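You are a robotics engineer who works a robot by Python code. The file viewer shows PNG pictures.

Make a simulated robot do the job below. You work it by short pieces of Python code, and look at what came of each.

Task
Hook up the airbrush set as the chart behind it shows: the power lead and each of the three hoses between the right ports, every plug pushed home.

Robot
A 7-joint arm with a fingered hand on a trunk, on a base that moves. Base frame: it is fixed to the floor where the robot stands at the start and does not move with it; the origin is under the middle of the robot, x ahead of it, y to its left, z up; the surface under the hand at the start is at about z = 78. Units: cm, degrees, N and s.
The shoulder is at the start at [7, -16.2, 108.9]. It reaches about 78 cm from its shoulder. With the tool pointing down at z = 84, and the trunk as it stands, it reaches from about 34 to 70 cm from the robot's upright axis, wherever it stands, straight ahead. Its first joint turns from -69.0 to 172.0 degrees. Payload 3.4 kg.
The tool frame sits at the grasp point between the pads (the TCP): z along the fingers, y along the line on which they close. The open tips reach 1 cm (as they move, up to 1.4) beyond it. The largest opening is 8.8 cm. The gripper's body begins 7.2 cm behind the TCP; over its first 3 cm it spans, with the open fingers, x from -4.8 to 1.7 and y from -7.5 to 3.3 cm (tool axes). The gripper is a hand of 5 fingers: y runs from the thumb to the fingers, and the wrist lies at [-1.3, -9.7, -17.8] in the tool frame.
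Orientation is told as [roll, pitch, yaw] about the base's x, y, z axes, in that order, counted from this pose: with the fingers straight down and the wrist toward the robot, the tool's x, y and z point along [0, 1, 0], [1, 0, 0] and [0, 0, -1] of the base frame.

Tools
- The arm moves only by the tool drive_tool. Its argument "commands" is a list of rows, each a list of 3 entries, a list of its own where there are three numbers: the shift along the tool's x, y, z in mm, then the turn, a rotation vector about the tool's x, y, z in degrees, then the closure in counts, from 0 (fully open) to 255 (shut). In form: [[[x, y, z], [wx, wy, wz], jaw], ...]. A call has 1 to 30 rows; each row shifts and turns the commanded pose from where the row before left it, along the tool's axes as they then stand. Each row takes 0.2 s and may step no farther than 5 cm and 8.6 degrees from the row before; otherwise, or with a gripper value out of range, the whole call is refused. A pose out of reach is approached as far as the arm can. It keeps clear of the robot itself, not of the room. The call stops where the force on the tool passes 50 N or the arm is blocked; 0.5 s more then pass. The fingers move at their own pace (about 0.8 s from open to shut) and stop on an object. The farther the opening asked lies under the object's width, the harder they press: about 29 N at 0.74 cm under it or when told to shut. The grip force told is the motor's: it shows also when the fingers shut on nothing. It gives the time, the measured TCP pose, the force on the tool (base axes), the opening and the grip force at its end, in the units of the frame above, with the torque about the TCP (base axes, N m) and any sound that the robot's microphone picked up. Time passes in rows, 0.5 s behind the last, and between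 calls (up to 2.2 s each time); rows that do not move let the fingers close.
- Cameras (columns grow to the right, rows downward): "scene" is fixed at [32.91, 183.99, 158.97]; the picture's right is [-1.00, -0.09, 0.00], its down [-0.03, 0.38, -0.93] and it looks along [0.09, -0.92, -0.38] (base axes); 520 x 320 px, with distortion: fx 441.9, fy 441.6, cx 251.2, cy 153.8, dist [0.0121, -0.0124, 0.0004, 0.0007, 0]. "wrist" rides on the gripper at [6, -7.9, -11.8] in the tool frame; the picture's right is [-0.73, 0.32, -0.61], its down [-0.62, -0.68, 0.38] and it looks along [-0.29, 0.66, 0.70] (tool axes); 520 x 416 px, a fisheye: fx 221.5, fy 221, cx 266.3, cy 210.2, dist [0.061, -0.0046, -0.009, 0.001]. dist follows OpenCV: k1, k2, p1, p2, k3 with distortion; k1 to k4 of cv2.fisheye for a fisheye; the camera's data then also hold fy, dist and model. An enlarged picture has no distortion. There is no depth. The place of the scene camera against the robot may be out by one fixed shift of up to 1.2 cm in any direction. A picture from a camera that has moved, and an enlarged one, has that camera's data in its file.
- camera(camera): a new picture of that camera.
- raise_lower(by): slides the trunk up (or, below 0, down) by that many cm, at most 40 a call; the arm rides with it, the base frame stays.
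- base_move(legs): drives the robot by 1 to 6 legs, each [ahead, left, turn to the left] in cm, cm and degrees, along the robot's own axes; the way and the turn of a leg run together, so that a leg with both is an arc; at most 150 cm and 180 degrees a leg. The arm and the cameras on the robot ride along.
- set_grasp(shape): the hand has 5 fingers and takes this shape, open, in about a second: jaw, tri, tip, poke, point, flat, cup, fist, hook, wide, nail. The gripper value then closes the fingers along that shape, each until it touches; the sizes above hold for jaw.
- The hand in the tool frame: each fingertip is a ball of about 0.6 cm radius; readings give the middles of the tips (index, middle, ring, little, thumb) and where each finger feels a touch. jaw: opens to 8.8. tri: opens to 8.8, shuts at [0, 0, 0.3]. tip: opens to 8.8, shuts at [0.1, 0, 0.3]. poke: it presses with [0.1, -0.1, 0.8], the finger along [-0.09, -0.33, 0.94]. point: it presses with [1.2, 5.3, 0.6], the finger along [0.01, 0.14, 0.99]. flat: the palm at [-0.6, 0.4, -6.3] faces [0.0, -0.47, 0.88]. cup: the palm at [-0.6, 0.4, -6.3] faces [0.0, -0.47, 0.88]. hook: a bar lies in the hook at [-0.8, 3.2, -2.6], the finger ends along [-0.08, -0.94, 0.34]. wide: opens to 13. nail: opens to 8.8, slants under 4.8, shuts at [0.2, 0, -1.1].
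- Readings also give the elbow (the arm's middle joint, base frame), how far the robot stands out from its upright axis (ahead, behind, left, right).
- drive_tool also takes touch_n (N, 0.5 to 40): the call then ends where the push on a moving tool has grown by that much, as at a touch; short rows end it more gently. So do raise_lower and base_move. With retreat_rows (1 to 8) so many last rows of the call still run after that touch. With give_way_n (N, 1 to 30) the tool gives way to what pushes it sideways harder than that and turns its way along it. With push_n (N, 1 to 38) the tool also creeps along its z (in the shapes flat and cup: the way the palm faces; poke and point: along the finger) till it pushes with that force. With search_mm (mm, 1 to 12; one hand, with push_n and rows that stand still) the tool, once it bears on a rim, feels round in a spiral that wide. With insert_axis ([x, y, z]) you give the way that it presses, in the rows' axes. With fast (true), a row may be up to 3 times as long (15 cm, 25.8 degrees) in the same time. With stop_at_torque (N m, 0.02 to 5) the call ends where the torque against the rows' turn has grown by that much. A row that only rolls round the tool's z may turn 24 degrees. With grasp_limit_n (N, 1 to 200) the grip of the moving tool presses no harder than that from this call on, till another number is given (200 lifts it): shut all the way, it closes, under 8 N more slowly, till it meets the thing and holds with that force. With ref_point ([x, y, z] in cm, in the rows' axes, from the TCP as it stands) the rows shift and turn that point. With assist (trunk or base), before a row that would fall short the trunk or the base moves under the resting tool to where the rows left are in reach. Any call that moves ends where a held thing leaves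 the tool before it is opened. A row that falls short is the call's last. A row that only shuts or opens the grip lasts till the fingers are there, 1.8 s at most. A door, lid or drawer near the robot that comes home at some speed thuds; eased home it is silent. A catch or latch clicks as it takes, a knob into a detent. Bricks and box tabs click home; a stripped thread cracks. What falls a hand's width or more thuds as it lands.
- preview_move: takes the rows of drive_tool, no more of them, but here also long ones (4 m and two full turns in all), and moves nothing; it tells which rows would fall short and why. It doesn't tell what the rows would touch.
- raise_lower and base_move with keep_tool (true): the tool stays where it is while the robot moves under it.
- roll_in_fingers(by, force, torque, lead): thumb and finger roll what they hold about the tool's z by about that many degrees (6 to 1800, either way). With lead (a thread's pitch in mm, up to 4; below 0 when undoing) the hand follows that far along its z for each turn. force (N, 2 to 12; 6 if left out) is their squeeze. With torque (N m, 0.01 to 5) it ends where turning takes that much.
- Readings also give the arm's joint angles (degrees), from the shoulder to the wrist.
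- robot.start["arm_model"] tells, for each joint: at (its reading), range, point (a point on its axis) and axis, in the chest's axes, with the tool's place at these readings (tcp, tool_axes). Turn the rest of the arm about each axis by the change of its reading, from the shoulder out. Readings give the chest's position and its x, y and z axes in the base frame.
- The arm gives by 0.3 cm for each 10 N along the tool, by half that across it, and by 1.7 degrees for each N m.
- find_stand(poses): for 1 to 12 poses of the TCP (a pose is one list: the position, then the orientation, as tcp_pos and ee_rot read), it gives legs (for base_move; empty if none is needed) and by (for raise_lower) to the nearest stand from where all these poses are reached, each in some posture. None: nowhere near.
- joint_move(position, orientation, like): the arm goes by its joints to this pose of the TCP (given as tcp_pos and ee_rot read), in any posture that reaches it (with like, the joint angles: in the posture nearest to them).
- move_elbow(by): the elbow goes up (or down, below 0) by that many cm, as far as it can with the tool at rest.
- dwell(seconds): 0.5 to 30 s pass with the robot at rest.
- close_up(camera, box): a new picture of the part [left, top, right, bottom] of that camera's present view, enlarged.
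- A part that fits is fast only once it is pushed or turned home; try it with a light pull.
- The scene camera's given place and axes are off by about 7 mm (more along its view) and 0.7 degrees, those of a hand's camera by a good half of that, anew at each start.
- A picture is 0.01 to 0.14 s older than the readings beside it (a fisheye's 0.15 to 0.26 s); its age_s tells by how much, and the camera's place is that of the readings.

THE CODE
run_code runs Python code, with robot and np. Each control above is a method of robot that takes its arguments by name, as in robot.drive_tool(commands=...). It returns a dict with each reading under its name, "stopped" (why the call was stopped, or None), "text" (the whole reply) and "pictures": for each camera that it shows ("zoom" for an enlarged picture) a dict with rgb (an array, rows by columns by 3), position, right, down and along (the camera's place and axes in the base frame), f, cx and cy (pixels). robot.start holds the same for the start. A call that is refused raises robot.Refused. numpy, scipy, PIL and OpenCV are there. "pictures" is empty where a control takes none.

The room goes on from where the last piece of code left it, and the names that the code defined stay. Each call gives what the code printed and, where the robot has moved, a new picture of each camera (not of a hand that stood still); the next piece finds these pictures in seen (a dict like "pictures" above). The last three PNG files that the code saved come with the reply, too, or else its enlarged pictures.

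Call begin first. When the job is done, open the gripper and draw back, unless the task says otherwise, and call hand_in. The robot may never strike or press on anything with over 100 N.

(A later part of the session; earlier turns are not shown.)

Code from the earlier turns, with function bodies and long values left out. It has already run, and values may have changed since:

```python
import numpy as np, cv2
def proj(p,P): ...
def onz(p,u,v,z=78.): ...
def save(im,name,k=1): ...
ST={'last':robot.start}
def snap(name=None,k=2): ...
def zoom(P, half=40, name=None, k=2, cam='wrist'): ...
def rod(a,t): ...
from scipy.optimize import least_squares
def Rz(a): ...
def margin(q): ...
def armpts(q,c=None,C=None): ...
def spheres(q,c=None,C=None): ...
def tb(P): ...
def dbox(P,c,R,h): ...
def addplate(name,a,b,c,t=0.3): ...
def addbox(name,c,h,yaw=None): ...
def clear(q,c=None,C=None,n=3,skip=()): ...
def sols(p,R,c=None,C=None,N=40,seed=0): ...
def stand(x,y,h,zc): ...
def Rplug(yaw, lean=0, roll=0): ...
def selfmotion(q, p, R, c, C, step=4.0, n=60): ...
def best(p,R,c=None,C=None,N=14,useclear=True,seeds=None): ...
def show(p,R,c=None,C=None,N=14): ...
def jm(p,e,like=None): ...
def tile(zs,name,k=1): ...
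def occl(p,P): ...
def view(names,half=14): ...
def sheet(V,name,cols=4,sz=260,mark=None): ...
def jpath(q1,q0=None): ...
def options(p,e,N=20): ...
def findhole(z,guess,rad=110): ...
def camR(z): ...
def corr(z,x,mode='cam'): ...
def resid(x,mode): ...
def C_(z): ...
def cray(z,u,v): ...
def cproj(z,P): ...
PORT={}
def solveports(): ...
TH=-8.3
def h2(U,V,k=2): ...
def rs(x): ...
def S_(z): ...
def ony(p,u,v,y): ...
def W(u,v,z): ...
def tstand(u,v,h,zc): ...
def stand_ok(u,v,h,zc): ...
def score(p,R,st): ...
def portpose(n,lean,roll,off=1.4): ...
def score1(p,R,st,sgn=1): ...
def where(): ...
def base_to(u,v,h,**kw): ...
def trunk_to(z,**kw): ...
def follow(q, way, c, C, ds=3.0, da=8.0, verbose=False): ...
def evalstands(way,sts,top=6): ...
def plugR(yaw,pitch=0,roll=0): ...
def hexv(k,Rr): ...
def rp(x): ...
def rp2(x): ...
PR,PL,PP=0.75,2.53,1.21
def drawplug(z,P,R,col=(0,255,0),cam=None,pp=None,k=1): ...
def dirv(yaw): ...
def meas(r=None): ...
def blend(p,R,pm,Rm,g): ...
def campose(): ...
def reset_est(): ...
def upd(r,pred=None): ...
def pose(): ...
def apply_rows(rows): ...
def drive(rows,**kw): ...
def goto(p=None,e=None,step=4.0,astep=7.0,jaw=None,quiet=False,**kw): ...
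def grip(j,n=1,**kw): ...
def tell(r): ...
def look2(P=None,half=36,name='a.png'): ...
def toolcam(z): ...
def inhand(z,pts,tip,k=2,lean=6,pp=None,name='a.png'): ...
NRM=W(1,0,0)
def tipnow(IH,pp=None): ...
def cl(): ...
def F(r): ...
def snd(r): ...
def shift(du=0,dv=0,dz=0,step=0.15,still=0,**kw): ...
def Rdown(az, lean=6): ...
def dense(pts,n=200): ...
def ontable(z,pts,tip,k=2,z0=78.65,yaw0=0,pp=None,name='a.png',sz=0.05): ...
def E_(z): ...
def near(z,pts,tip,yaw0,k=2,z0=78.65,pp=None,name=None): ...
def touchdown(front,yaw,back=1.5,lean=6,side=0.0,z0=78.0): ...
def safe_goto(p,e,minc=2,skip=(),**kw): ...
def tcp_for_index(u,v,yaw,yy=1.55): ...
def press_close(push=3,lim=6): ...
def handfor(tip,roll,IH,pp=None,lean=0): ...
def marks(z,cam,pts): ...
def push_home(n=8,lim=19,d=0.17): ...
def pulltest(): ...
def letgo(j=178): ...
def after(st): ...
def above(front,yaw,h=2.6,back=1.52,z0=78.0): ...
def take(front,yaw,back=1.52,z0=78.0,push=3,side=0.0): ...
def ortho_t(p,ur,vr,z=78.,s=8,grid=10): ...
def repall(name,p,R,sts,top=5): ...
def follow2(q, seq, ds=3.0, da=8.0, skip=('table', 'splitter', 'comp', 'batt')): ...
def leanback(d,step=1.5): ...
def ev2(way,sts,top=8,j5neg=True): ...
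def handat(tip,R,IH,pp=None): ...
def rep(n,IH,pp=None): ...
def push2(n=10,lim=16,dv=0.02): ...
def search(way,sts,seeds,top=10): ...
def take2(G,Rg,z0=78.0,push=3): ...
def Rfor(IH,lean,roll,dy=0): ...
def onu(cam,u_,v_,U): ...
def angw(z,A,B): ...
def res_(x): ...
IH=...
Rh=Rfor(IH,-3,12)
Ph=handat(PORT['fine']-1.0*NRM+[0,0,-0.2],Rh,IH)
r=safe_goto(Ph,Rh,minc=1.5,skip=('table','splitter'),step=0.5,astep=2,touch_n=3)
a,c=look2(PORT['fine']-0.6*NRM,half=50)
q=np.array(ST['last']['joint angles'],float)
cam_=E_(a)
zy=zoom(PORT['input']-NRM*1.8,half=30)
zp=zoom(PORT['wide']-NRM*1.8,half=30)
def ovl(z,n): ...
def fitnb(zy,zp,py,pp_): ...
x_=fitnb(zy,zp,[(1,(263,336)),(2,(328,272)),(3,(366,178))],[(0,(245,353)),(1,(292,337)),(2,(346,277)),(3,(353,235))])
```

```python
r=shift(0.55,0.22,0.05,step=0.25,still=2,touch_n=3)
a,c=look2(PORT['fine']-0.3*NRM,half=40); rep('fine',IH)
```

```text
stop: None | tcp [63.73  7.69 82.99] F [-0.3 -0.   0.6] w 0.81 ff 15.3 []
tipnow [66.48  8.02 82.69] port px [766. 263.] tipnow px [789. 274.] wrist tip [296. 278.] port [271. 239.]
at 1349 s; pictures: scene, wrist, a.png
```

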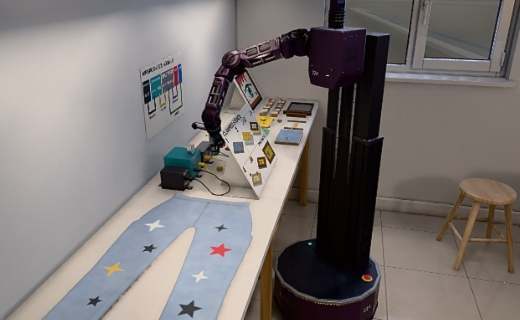

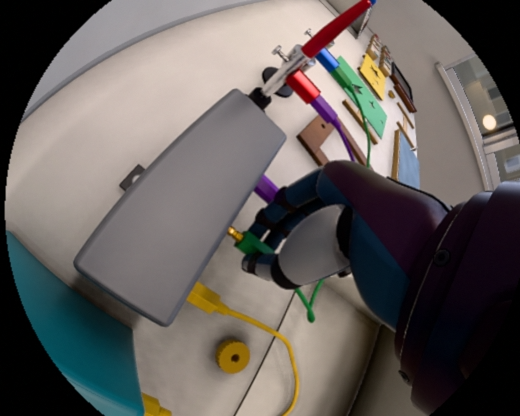

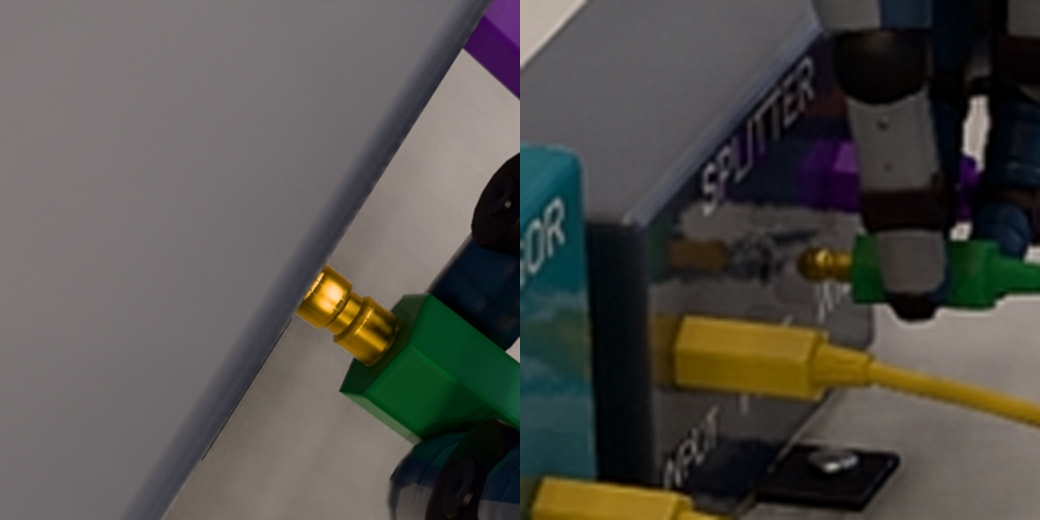

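```python
r=shift(0.25,0,0.13,step=0.2,still=2,touch_n=3)
a,c=look2(PORT['fine']-0.3*NRM,half=40,name='b.png'); rep('fine',IH)
for i in range(5):
    r=shift(0.2,0,0,step=0.2,still=3)
    if F(r)[0]<-3.2: break
a,c=look2(PORT['fine']-0.3*NRM,half=40); rep('fine',IH)
```

```text
stop: None | tcp [63.99  7.7  83.1 ] F [0.7 0.2 0.2] w 0.81 ff 14.8 []
tipnow [66.74  8.03 82.8 ] port px [766. 263.] tipnow px [776. 268.] wrist tip [258. 261.] port [249. 236.]
stop: None | tcp [64.21  7.68 83.1 ] F [ 0.1 -0.3 -0.3] w 0.8 ff 15.0 []
stop: None | tcp [64.44  7.67 83.11] F [-0.8 -0.4 -0.3] w 0.8 ff 15.2 []
stop: None | tcp [64.64  7.68 83.14] F [-0.6  0.7 -1.3] w 0.76 ff 15.0 []
stop: None | tcp [64.81  7.69 83.13] F [-3.1 -0.2 -1.3] w 0.74 ff 15.0 []
stop: None | tcp [64.98  7.67 83.14] F [-5.4 -1.1 -1.7] w 0.74 ff 15.0 []
tipnow [67.73  8.   82.84] port px [766. 263.] tipnow px [726. 262.] wrist tip [206. 195.] port [267. 229.]
at 1355 s; pictures: scene, wrist, b.png, a.png
```

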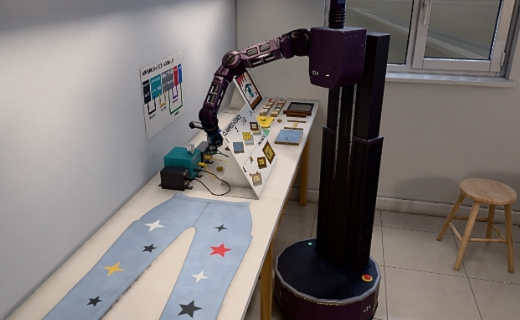

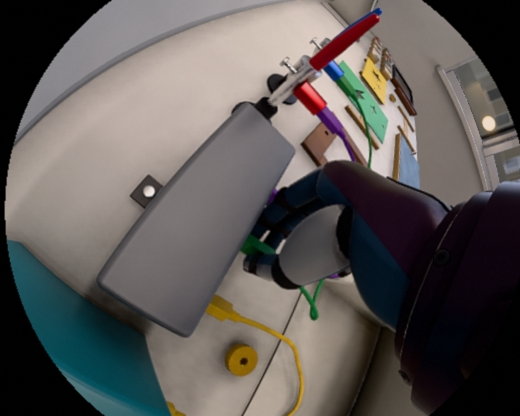

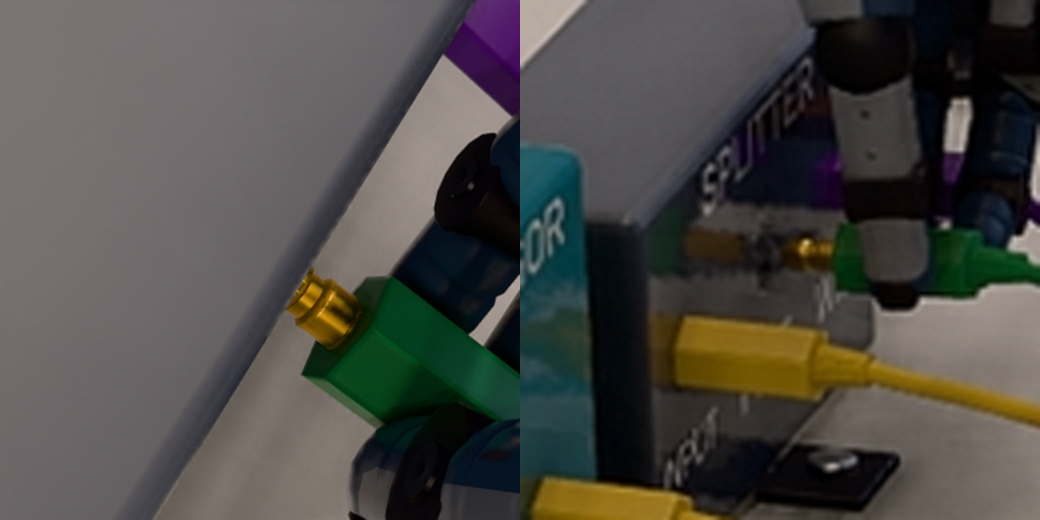

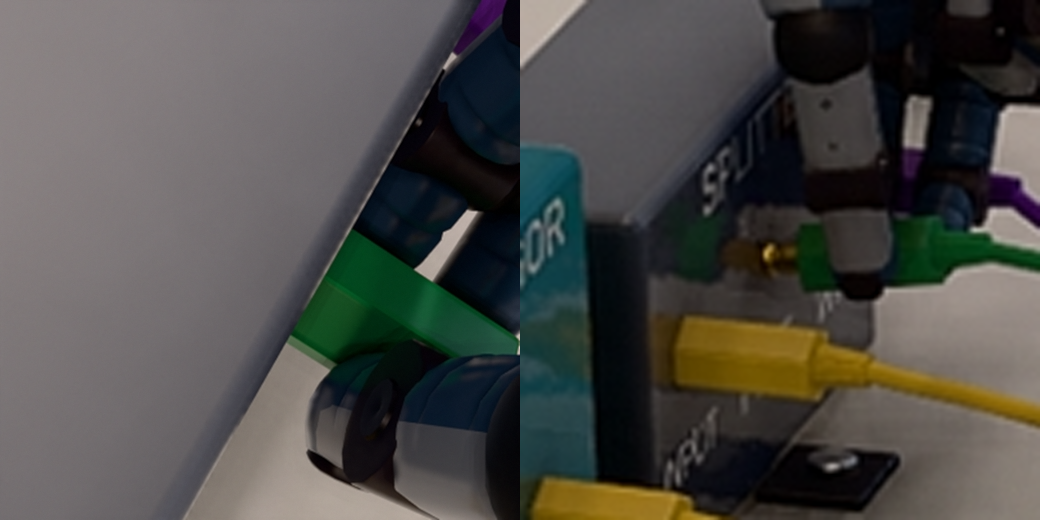

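```python
r=shift(0,0,-0.15,step=0.1,still=2)
r=leanback(3.5); r=leanback(3.5)
a,c=look2(PORT['fine']-0.8*NRM,half=40); rep('fine',IH); tell(r)
q=np.array(ST['last']['joint angles'],float); print(clear(q,n=5))
```

```text
stop: None | tcp [64.94  7.67 83.01] F [-4.9 -0.1 -0.4] w 0.67 ff 15.1 []
t 1356.9 stop None pos [65.33, -1.7, 83.17] rot [0.4, 12.2, -100.1] F [-6.1, 1.1, -2.3] T [-0.04, 0.07, 0.03] w 0.67 ff 15.2
   q [68.6, 50.4, -122.8, 70.8, -94.3, 63.5, -8.4] elb [55.92, -10.0, 122.98] base [10.34, -0.09, 43.7] chest [10.31, -0.5, 132.07]
F [-6.3 -0.1 -0.9]
t 1358.4 stop None pos [65.39, -1.66, 82.96] rot [4.2, 12.1, -99.1] F [-3.8, 1.5, -3.1] T [-0.01, 0.09, 0.02] w 0.68 ff 14.7
   q [69.1, 50.4, -124.2, 74.0, -99.0, 62.8, -1.9] elb [55.85, -9.84, 122.94] base [10.35, -0.09, 43.7] chest [10.37, -0.36, 132.12]
F [-4.2  1.8 -3. ]
tipnow [67.65  8.   83.04] port px [743. 262.] tipnow px [706. 251.] wrist tip [168. 171.] port [219. 203.]
w 0.67 ff 15.6 F [-3.9, 2.4, -3.0] tips [[0.78, 0.97, 0.28], [-0.69, 1.0, 0.2], [0.08, -1.06, 0.27]] touch [[0.74, 0.72, 0.36], [-0.66, 0.6, 0.22], None, None, [0.07, -0.68, 0.37]] []
[(1.7, 'fing', 'splitter'), (1.9, 'thumb', 'splitter'), (2.5, 'palm', 'splitter'), (4.8, 'palm', 'fin1'), (5.1, 'fore', 'sign')]
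at 1359 s; pictures: scene, wrist, a.png
```

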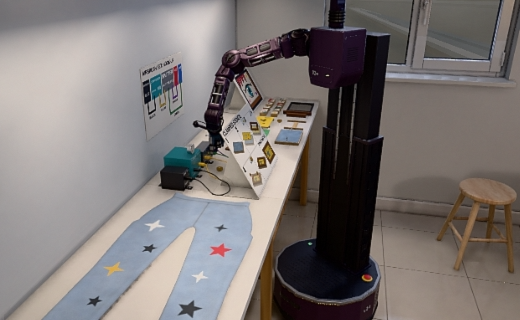

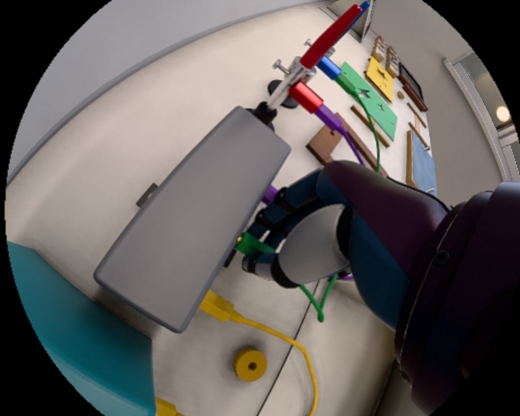

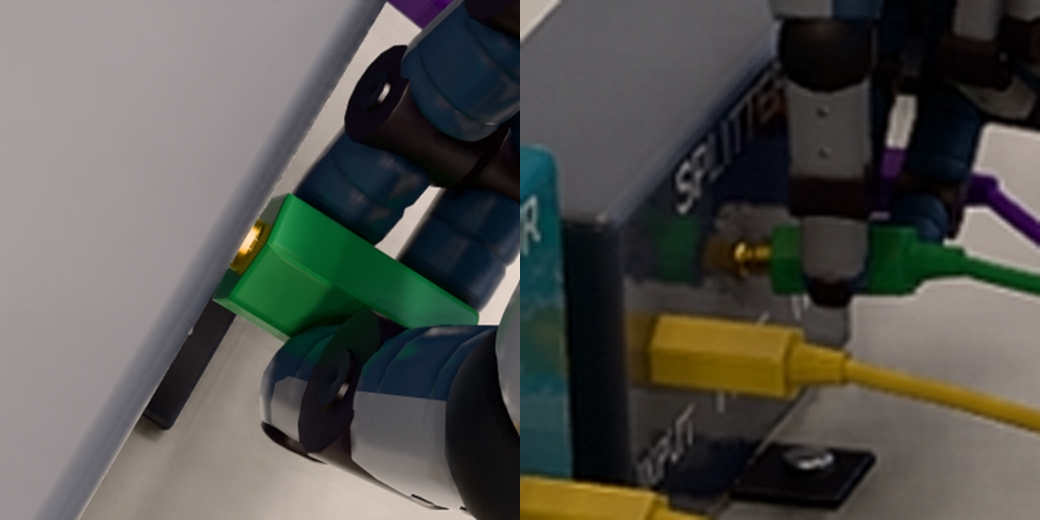

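```python
r=shift(0,0.03,-0.17,step=0.1,still=2)
p,R=pose(); c0=p+R@[1.8,-0.2,0.3]; Q=Rz(-2)
r=goto(c0+Q@(p-c0),Q@R,step=0.3,astep=1)
r=grip(255,2,grasp_limit_n=21); tell(r)
a,c=look2(PORT['fine']-0.8*NRM,half=40,name='b.png')
r=push2(n=7,lim=15,dv=0.01)
a,c=look2(PORT['fine']-0.8*NRM,half=40)
```

```text
stop: None | tcp [64.91  7.71 82.84] F [-3.1 -0.7 -0.5] w 0.68 ff 14.9 []
t 1360.7 stop None pos [65.46, -1.58, 82.89] rot [4.1, 12.2, -100.8] F [-1.6, 0.8, -0.7] T [-0.01, 0.04, 0.03] w 0.67 ff 15.2
   q [68.6, 50.1, -123.7, 72.8, -98.0, 62.7, -1.4] elb [55.84, -9.83, 122.47] base [10.35, -0.09, 43.7] chest [10.38, -0.35, 132.12]
w 0.64 ff 20.8 F [-1.6, 0.9, -1.9] tips [[0.86, 0.97, 0.25], [-0.91, 0.9, 0.2], [0.08, -1.06, 0.27]] touch [[0.84, 0.6, 0.31], [-0.89, 0.53, 0.21], None, None, [0.12, -0.69, 0.24]] []
stop: None | tcp [65.11  7.77 82.82] F [-2.4  1.2 -0.8] w 0.67 ff 21.1 []
    [[0.41, 0.89, 0.32], [-0.74, 0.89, 0.22], [0.08, -1.06, 0.27]]
stop: None | tcp [65.24  7.8  82.81] F [-3.7  1.3  0. ] w 0.67 ff 20.9 []
    [[0.41, 0.89, 0.32], [-0.74, 0.89, 0.22], [-0.06, -1.13, 0.31]]
stop: None | tcp [65.38  7.81 82.83] F [-5.2 -0.4  0.6] w 0.67 ff 20.9 []
    [[0.3, 0.86, 0.32], [-0.67, 0.89, 0.22], [-0.06, -1.02, 0.25]]
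stop: None | tcp [65.51  7.77 82.82] F [-6.4 -1.2 -0.2] w 0.57 ff 21.1 []
    [[0.98, 0.93, 0.32], [-0.69, 1.03, 0.32], [-0.19, -1.03, 0.35]]
stop: None | tcp [65.6   7.8  82.84] F [-9.8 -0.8  0.7] w 0.55 ff 20.8 []
    [[0.67, 0.88, 0.32], [-0.49, 0.9, 0.21], [-0.14, -1.02, 0.35]]
stop: None | tcp [65.75  7.79 82.85] F [-10.5   0.6  -0.4] w 0.55 ff 21.1 ['heard: snap']
    [[0.91, 0.96, 0.32], [-0.4, 0.84, 0.2], [0.13, -1.03, 0.31]]
w 0.55 ff 21.1 F [-10.3, 2.1, -0.4] tips [[0.91, 0.96, 0.32], [-0.4, 0.84, 0.2], [0.13, -1.03, 0.31]] touch [[0.95, 0.63, 0.29], [-0.44, 0.61, 0.27], None, None, [0.14, -0.71, 0.28]] ['heard: snap']
at 1368 s; pictures: scene, wrist, b.png, a.png
```

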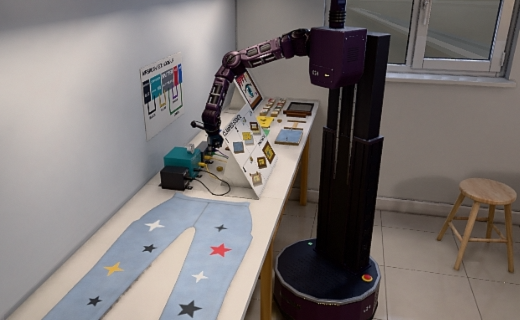

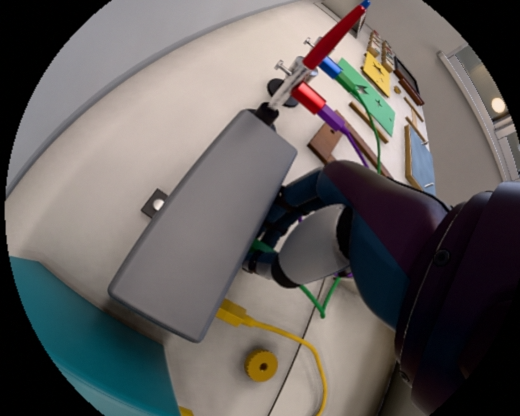

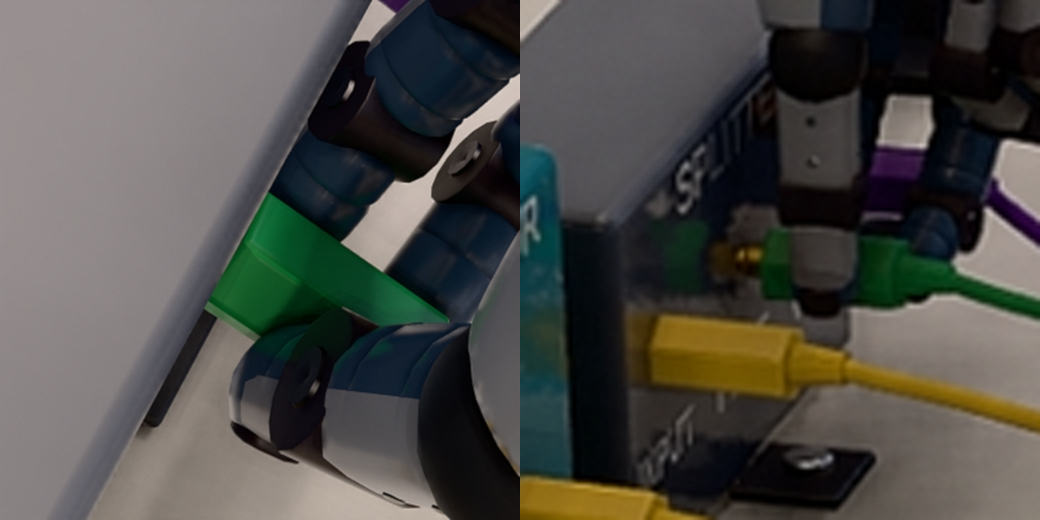

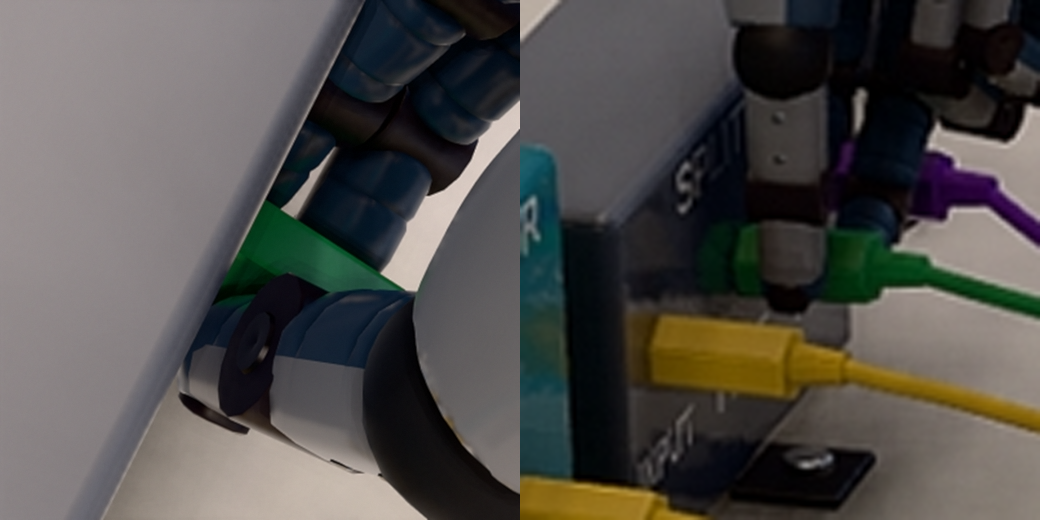

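```python
ok=pulltest()
a,c=look2(PORT['fine']-0.8*NRM,half=40,name='b.png')
if ok:
    r=letgo(192); tell(r)
    r=shift(-0.8,0,2.0,step=0.6,touch_n=4)
    a,c=look2(PORT['fine']-0.8*NRM,half=70)
q=np.array(ST['last']['joint angles'],float); print(clear(q,n=5))
```

```text
stop: None | tcp [65.68  7.82 82.85] F [-5.7 -0.1 -1.3] w 0.6 ff 16.6 []
stop: None | tcp [65.6   7.82 82.86] F [-3.5  2.1 -0.7] w 0.61 ff 15.8 []
stop: None | tcp [65.54  7.82 82.85] F [-0.7  1.   0.4] w 0.64 ff 15.5 []
stop: None | tcp [65.49  7.82 82.85] F [ 1.6  1.6 -0.2] w 0.62 ff 15.4 []
stop: None | tcp [65.45  7.82 82.85] F [ 4.4  1.1 -1.6] w 0.64 ff 15.7 []
holds
stop: None | tcp [65.61  7.84 82.82] F [3.5 1.3 0.5] w 0.67 ff 15.9 []
w 2.19 ff 0.1 F [0.0, -0.9, -0.1] tips [[0.78, 1.74, 0.27], [-0.71, 1.67, 0.42], [-0.04, -1.79, 0.24]] touch None []
stop: None | tcp [65.07  7.83 82.86] F [-0.5  1.1 -0.3] w 2.19 ff 0.0 []
t 1378.1 stop None pos [65.35, -1.61, 85.84] rot [4.4, 12.2, -101.3] F [-0.7, -0.1, 0.2] T [0.01, -0.03, 0.0] w 2.19 ff 0.0
   q [73.0, 53.9, -123.4, 79.8, -99.5, 66.7, 0.9] elb [56.31, -11.07, 125.04] base [10.34, -0.09, 43.7] chest [10.37, -0.55, 131.88]
w 2.19 ff 0.0 F [-0.7, -0.1, 0.2] tips [[0.78, 1.74, 0.27], [-0.71, 1.67, 0.42], [-0.04, -1.79, 0.24]] touch None []
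stop: None | tcp [64.08  7.62 87.84] F [ 0.  -0.3  0.3] w 2.19 ff 0.0 []
[(4.9, 'fing', 'fin1'), (4.9, 'fing', 'splitter'), (5.2, 'palm', 'fin1'), (5.6, 'fore', 'sign'), (5.6, 'wrist', 'sign')]
at 1379 s; pictures: scene, wrist, b.png, a.png
```

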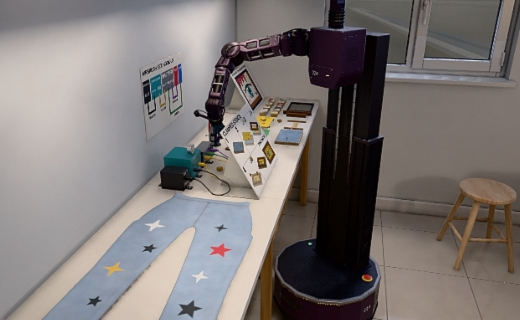

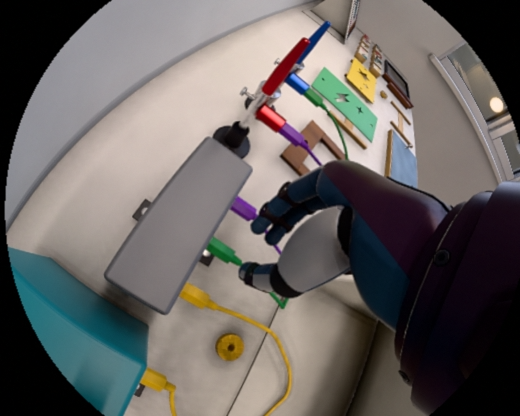

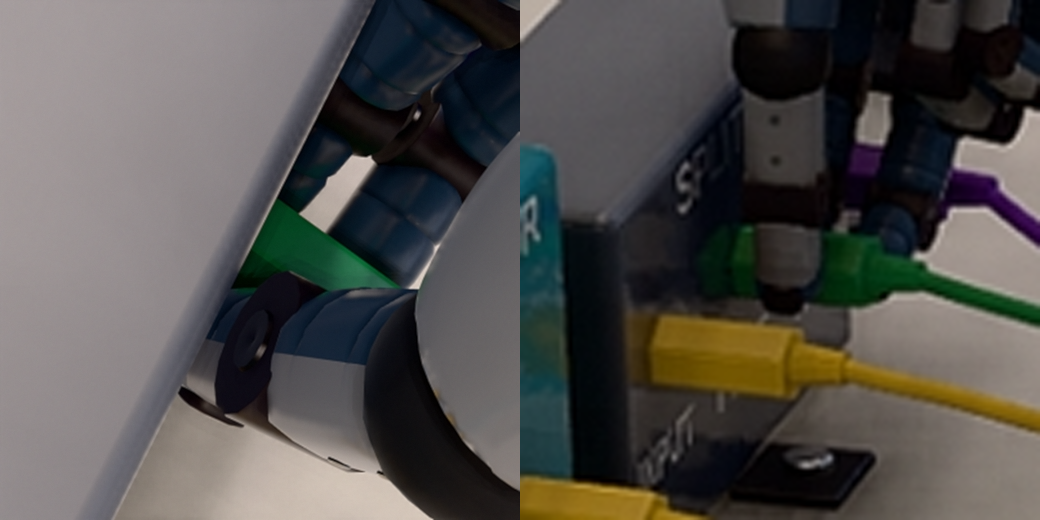

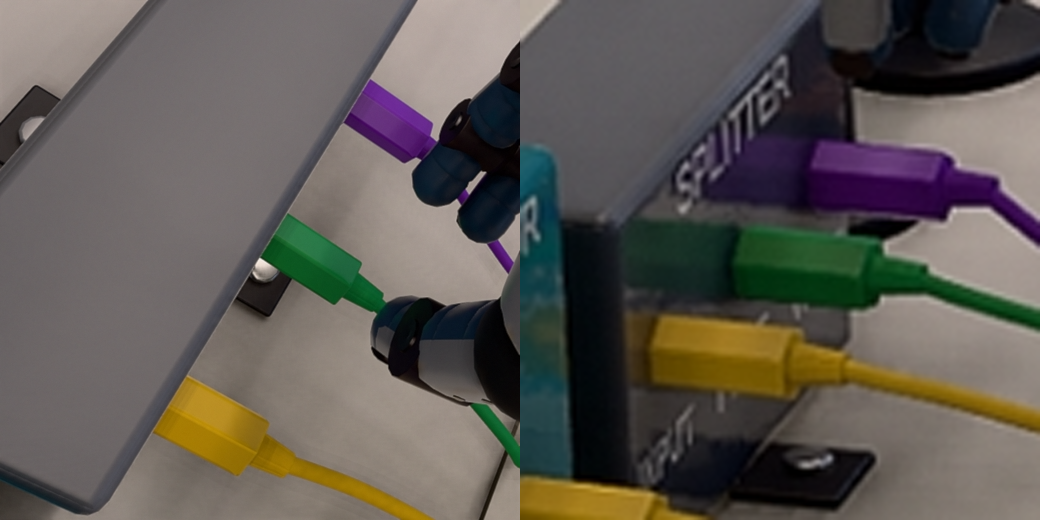

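```python
r=trunk_to(144)
r=safe_goto(W(66,7.6,104),Rplug(TH-3,4,14),minc=4,step=1.0,astep=3)
w=snap('a.png')
z1_=zoom((165,97),half=38,cam='scene',name='b.png')
z2_=zoom((200,165),half=48,cam='scene',name='c.png')
```

```text
t 1381.6 stop None pos [64.72, -1.6, 99.85] rot [4.2, 12.2, -101.3] F [-0.6, 0.0, 0.2] T [-0.03, -0.02, -0.02] w 2.19 ff 0.0
   q [77.4, 56.2, -125.5, 85.9, -99.9, 68.9, 3.5] elb [56.52, -12.07, 138.23] base [10.34, -0.09, 43.7] chest [10.42, -0.41, 144.06]
t 1383.3 stop None pos [66.44, -2.11, 104.14] rot [3.9, 13.8, -101.5] F [0.1, -0.4, -0.1] T [0.03, -0.02, 0.0] w 2.19 ff 0.0
   q [83.4, 61.6, -123.8, 89.2, -98.9, 73.3, -0.8] elb [56.15, -14.69, 140.85] base [10.35, -0.09, 43.7] chest [10.42, -0.42, 144.06]
at 1383 s; pictures: scene, wrist, a.png, b.png, c.png
```

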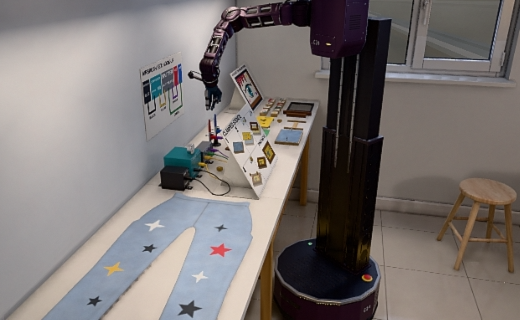

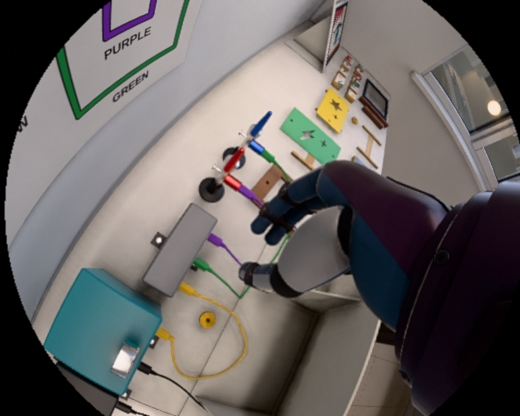

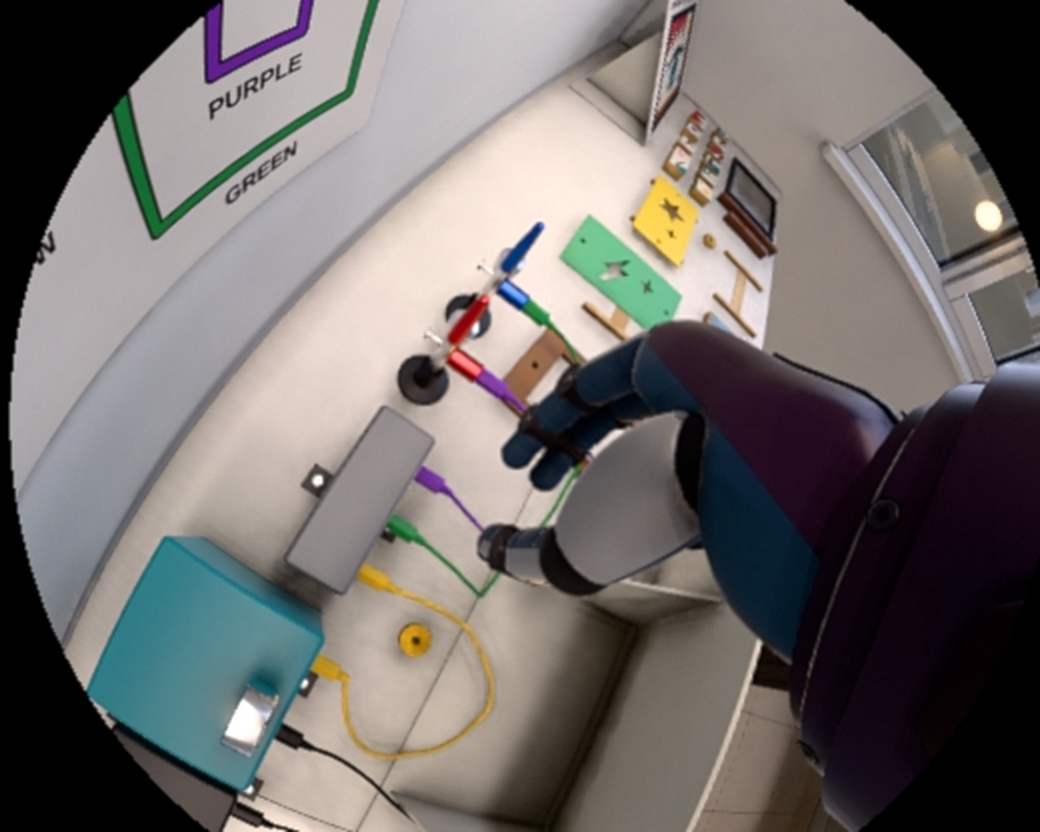

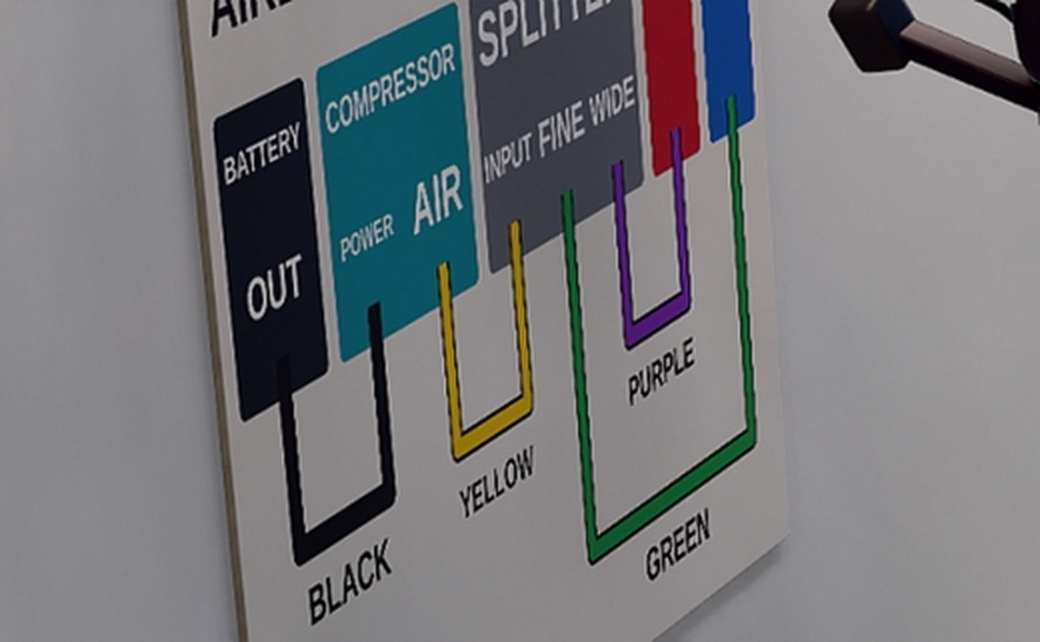

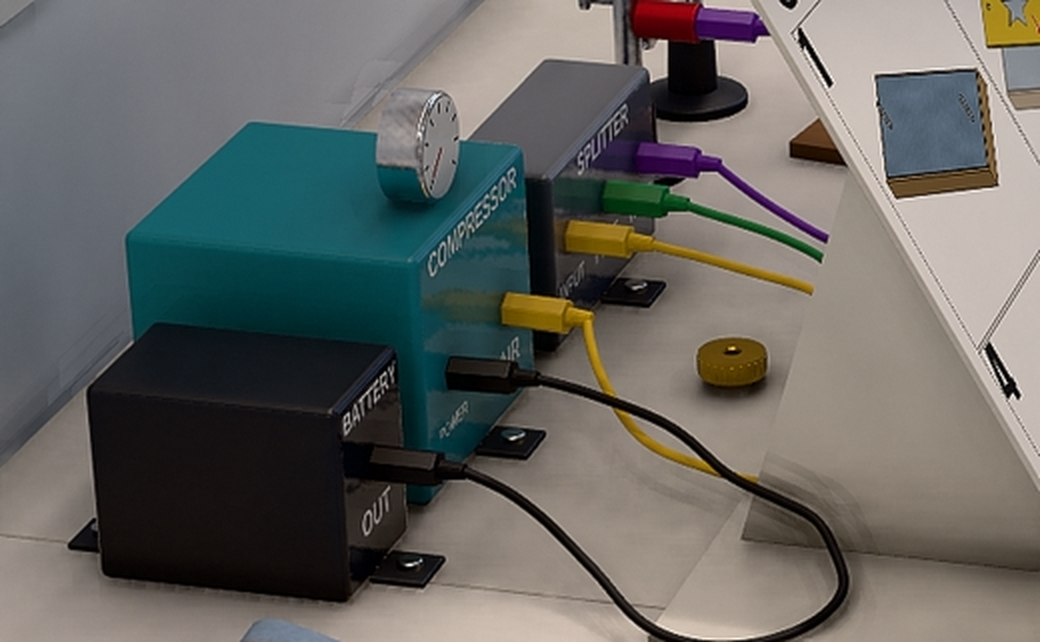

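```python
print({k:np.round(tb(v),1) for k,v in PORT.items()})
ims=[]
for n in PORT:
    z_=zoom(PORT[n]-NRM*0.8,half=22)
    im=z_['rgb'].copy(); cv2.putText(im,n,(8,30),cv2.FONT_HERSHEY_SIMPLEX,1,(255,255,255),2); ims.append(cv2.resize(im,(390,390)))
save(np.vstack([np.hstack(ims[:4]),np.hstack(ims[4:8])]),'a.png',1)
sA=robot.start['pictures']['scene']['rgb']; sB=robot.camera(camera='scene')['pictures']['scene']['rgb']
save(np.hstack([cv2.resize(x[50:320,100:330],None,fx=3,fy=3,interpolation=cv2.INTER_CUBIC) for x in (sA,sB)]),'b.png',1)
```

```text
{'red': array([66.9, -5.5, 85.7]), 'blue': array([ 66.9, -14.5,  85.5]), 'input': array([67. , 12.3, 82.9]), 'fine': array([67. ,  7.9, 82.8]), 'wide': array([67. ,  3.4, 82.8]), 'out': array([67.1, 34.5, 83.2]), 'power': array([67. , 26.3, 83.1]), 'air': array([67., 20., 83.])}
at 1383 s; pictures: a.png, b.png
```

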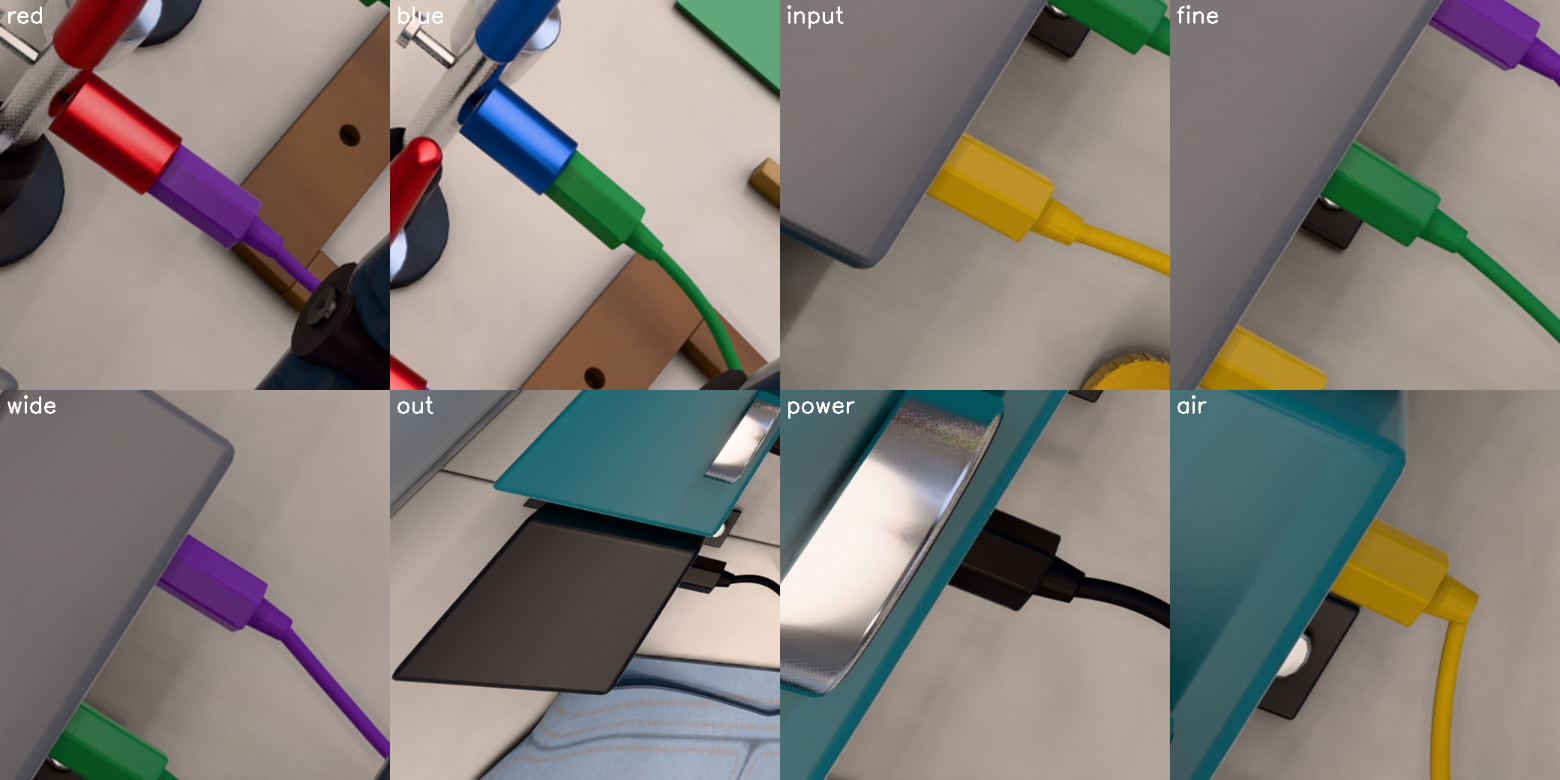

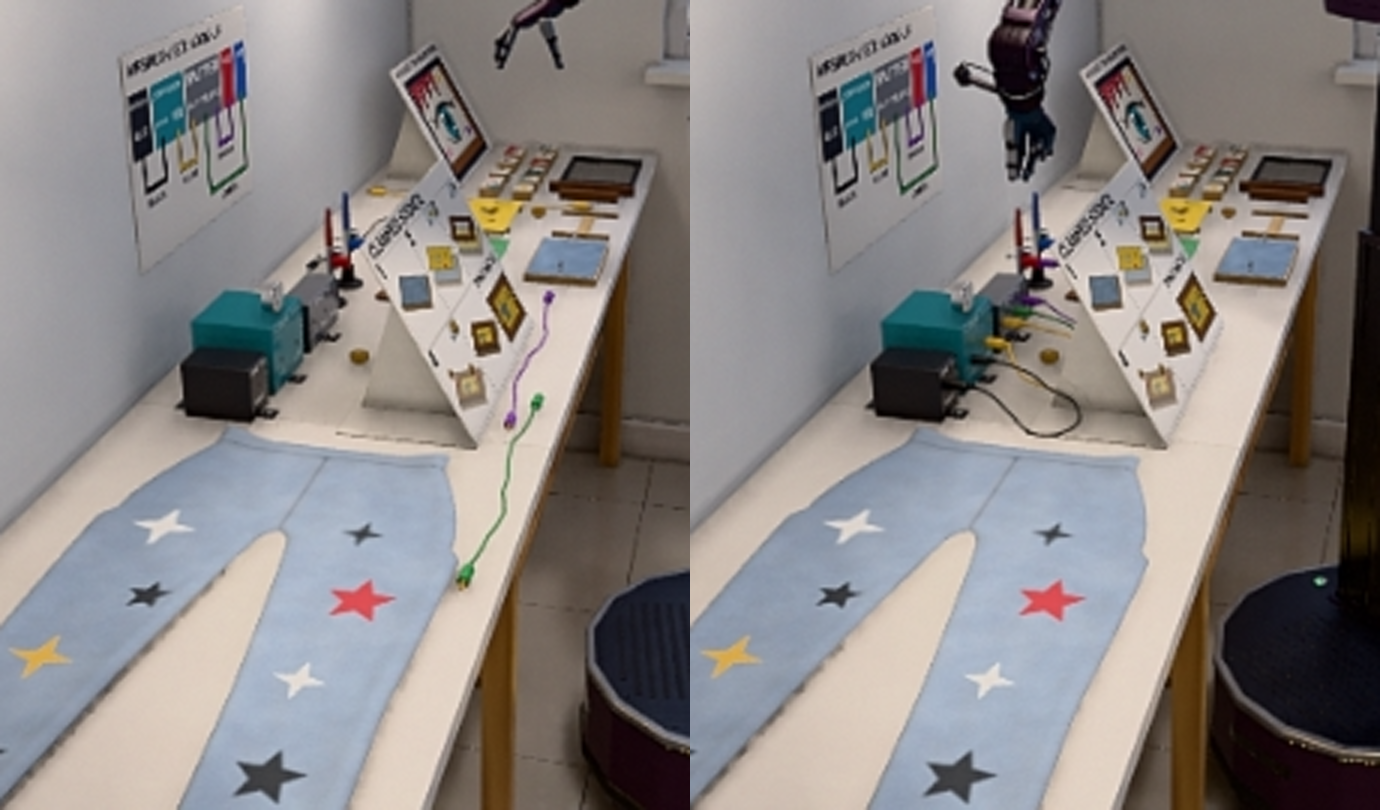

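```python
r=grip(0,3)
r=base_to(10,-33,52)
w=snap('a.png')
q=np.array(ST['last']['joint angles'],float); print(clear(q,n=3))
r=base_to(-15,-33,52); tell(r); print(tb(pose()[0]))
q=np.array(ST['last']['joint angles'],float); print(clear(q,n=3))
w=snap('b.png')
z2_=zoom((200,160),half=48,cam='scene',name='c.png')
```

```text
t 1391.2 stop None pos [61.38, -35.83, 104.29] rot [3.9, 13.8, -101.1] F [0.3, 0.2, -0.4] T [-0.01, 0.01, 0.02] w 8.21 ff 0.1
   q [83.5, 61.5, -123.8, 89.3, -99.0, 73.4, -0.7] elb [51.08, -48.57, 140.56] base [5.19, -34.54, 44.0] chest [5.38, -34.47, 144.01]
   stand [ 10.1 -33.4  52.3 144. ]
[(10.6, 'cam', 'wall'), (16.9, 'thumb', 'blue'), (17.1, 'fore', 'wall')]
t 1393.8 stop None pos [36.24, -31.6, 104.17] rot [3.9, 13.9, -101.2] F [0.3, 0.2, -0.9] T [0.01, -0.02, 0.0] w 8.21 ff 0.0
   q [83.4, 61.6, -123.8, 89.2, -98.9, 73.3, -0.9] elb [25.87, -44.2, 140.61] base [-20.14, -30.28, 43.8] chest [-19.71, -30.11, 144.0]
   stand [-15.6 -32.9  52.1 144. ]
w 8.21 ff 0.0 F [0.3, 0.2, -0.9] tips [[0.67, 4.89, 0.22], [-0.6, 5.0, 0.37], [0.02, -5.0, 0.08]] touch None []
[ 40.36315041 -26.1924879  104.15736578]
[(20.0, 'cam', 'sign'), (22.5, 'thumb', 'sign'), (22.6, 'flange', 'sign')]
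at 1394 s; pictures: scene, wrist, a.png, b.png, c.png
```

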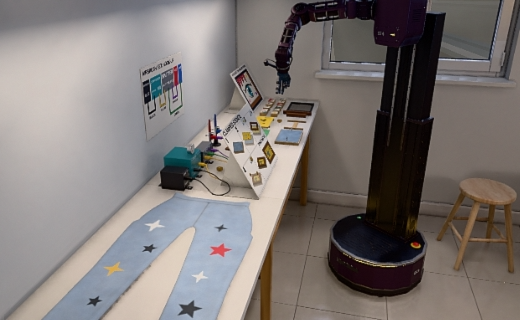

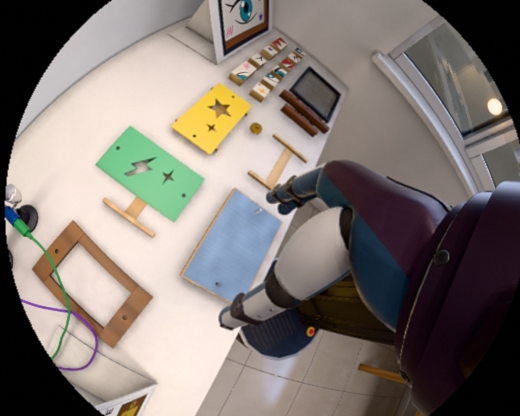

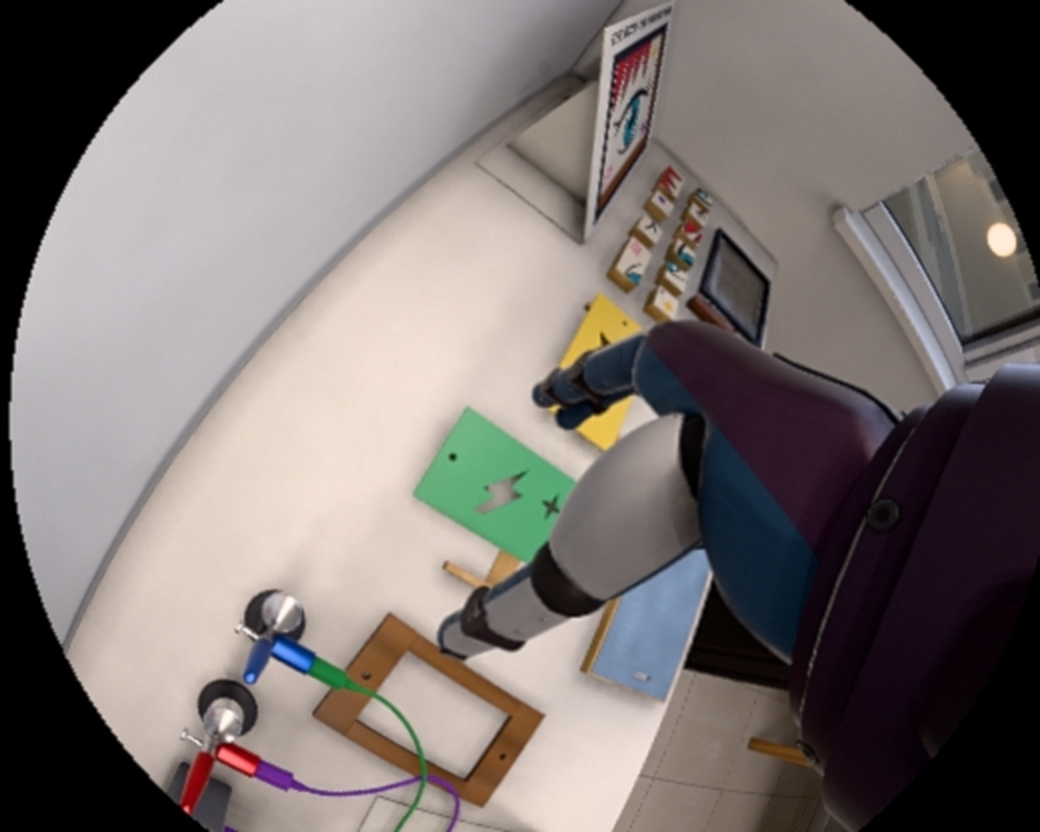

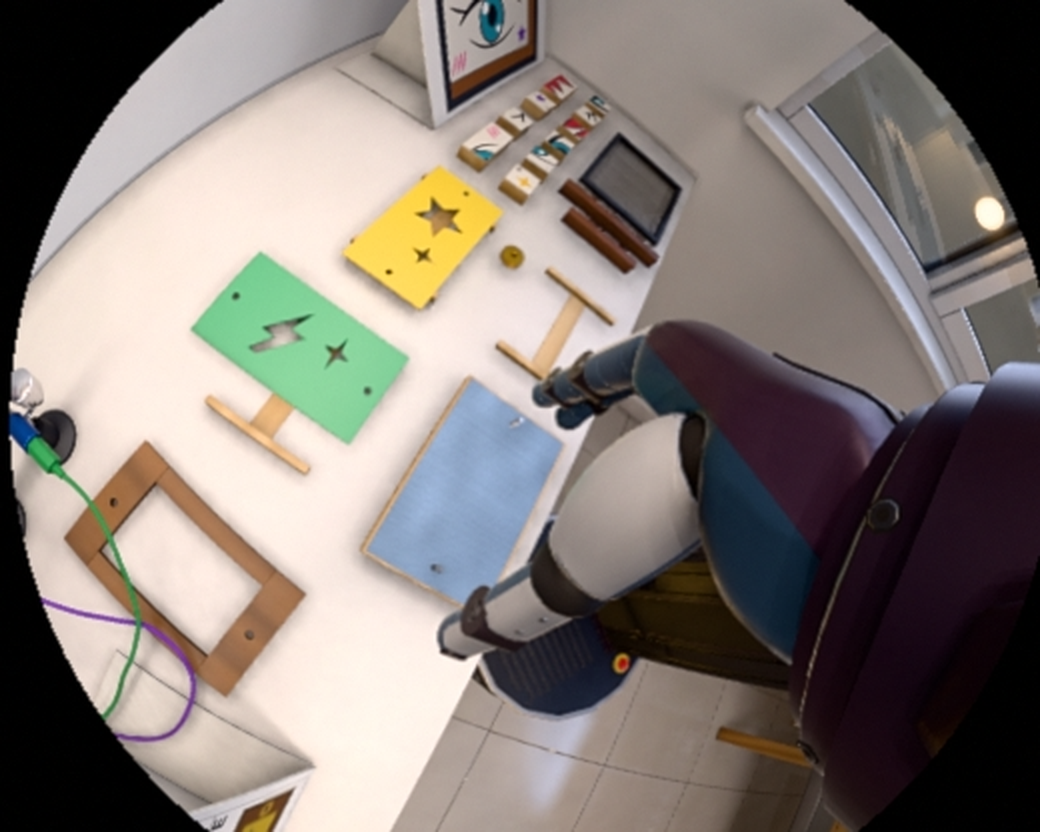

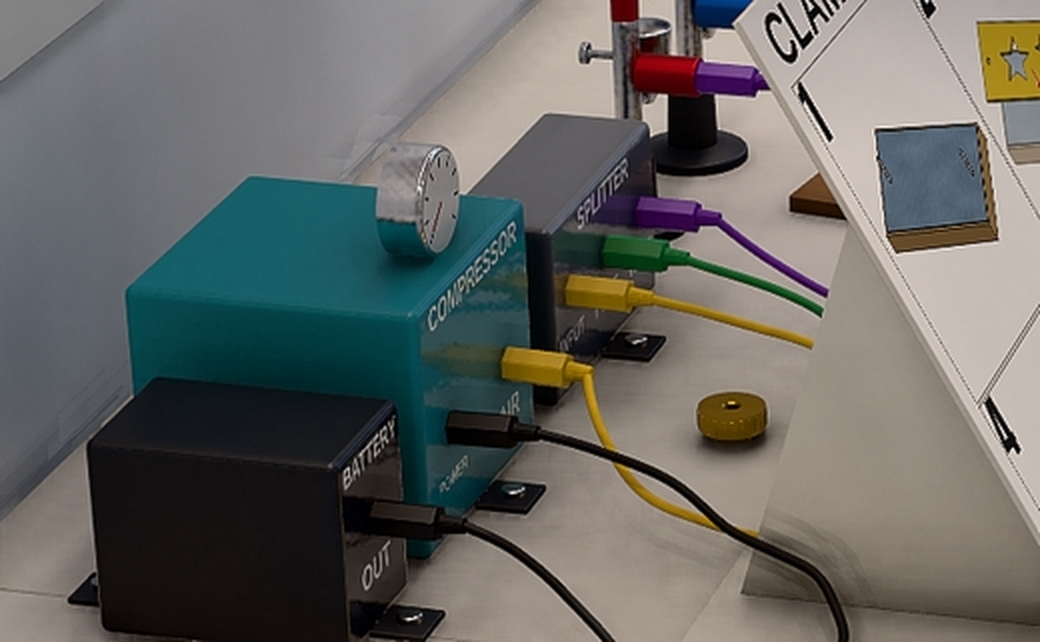

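Request:
hand_in()

```text
Handed in.
```

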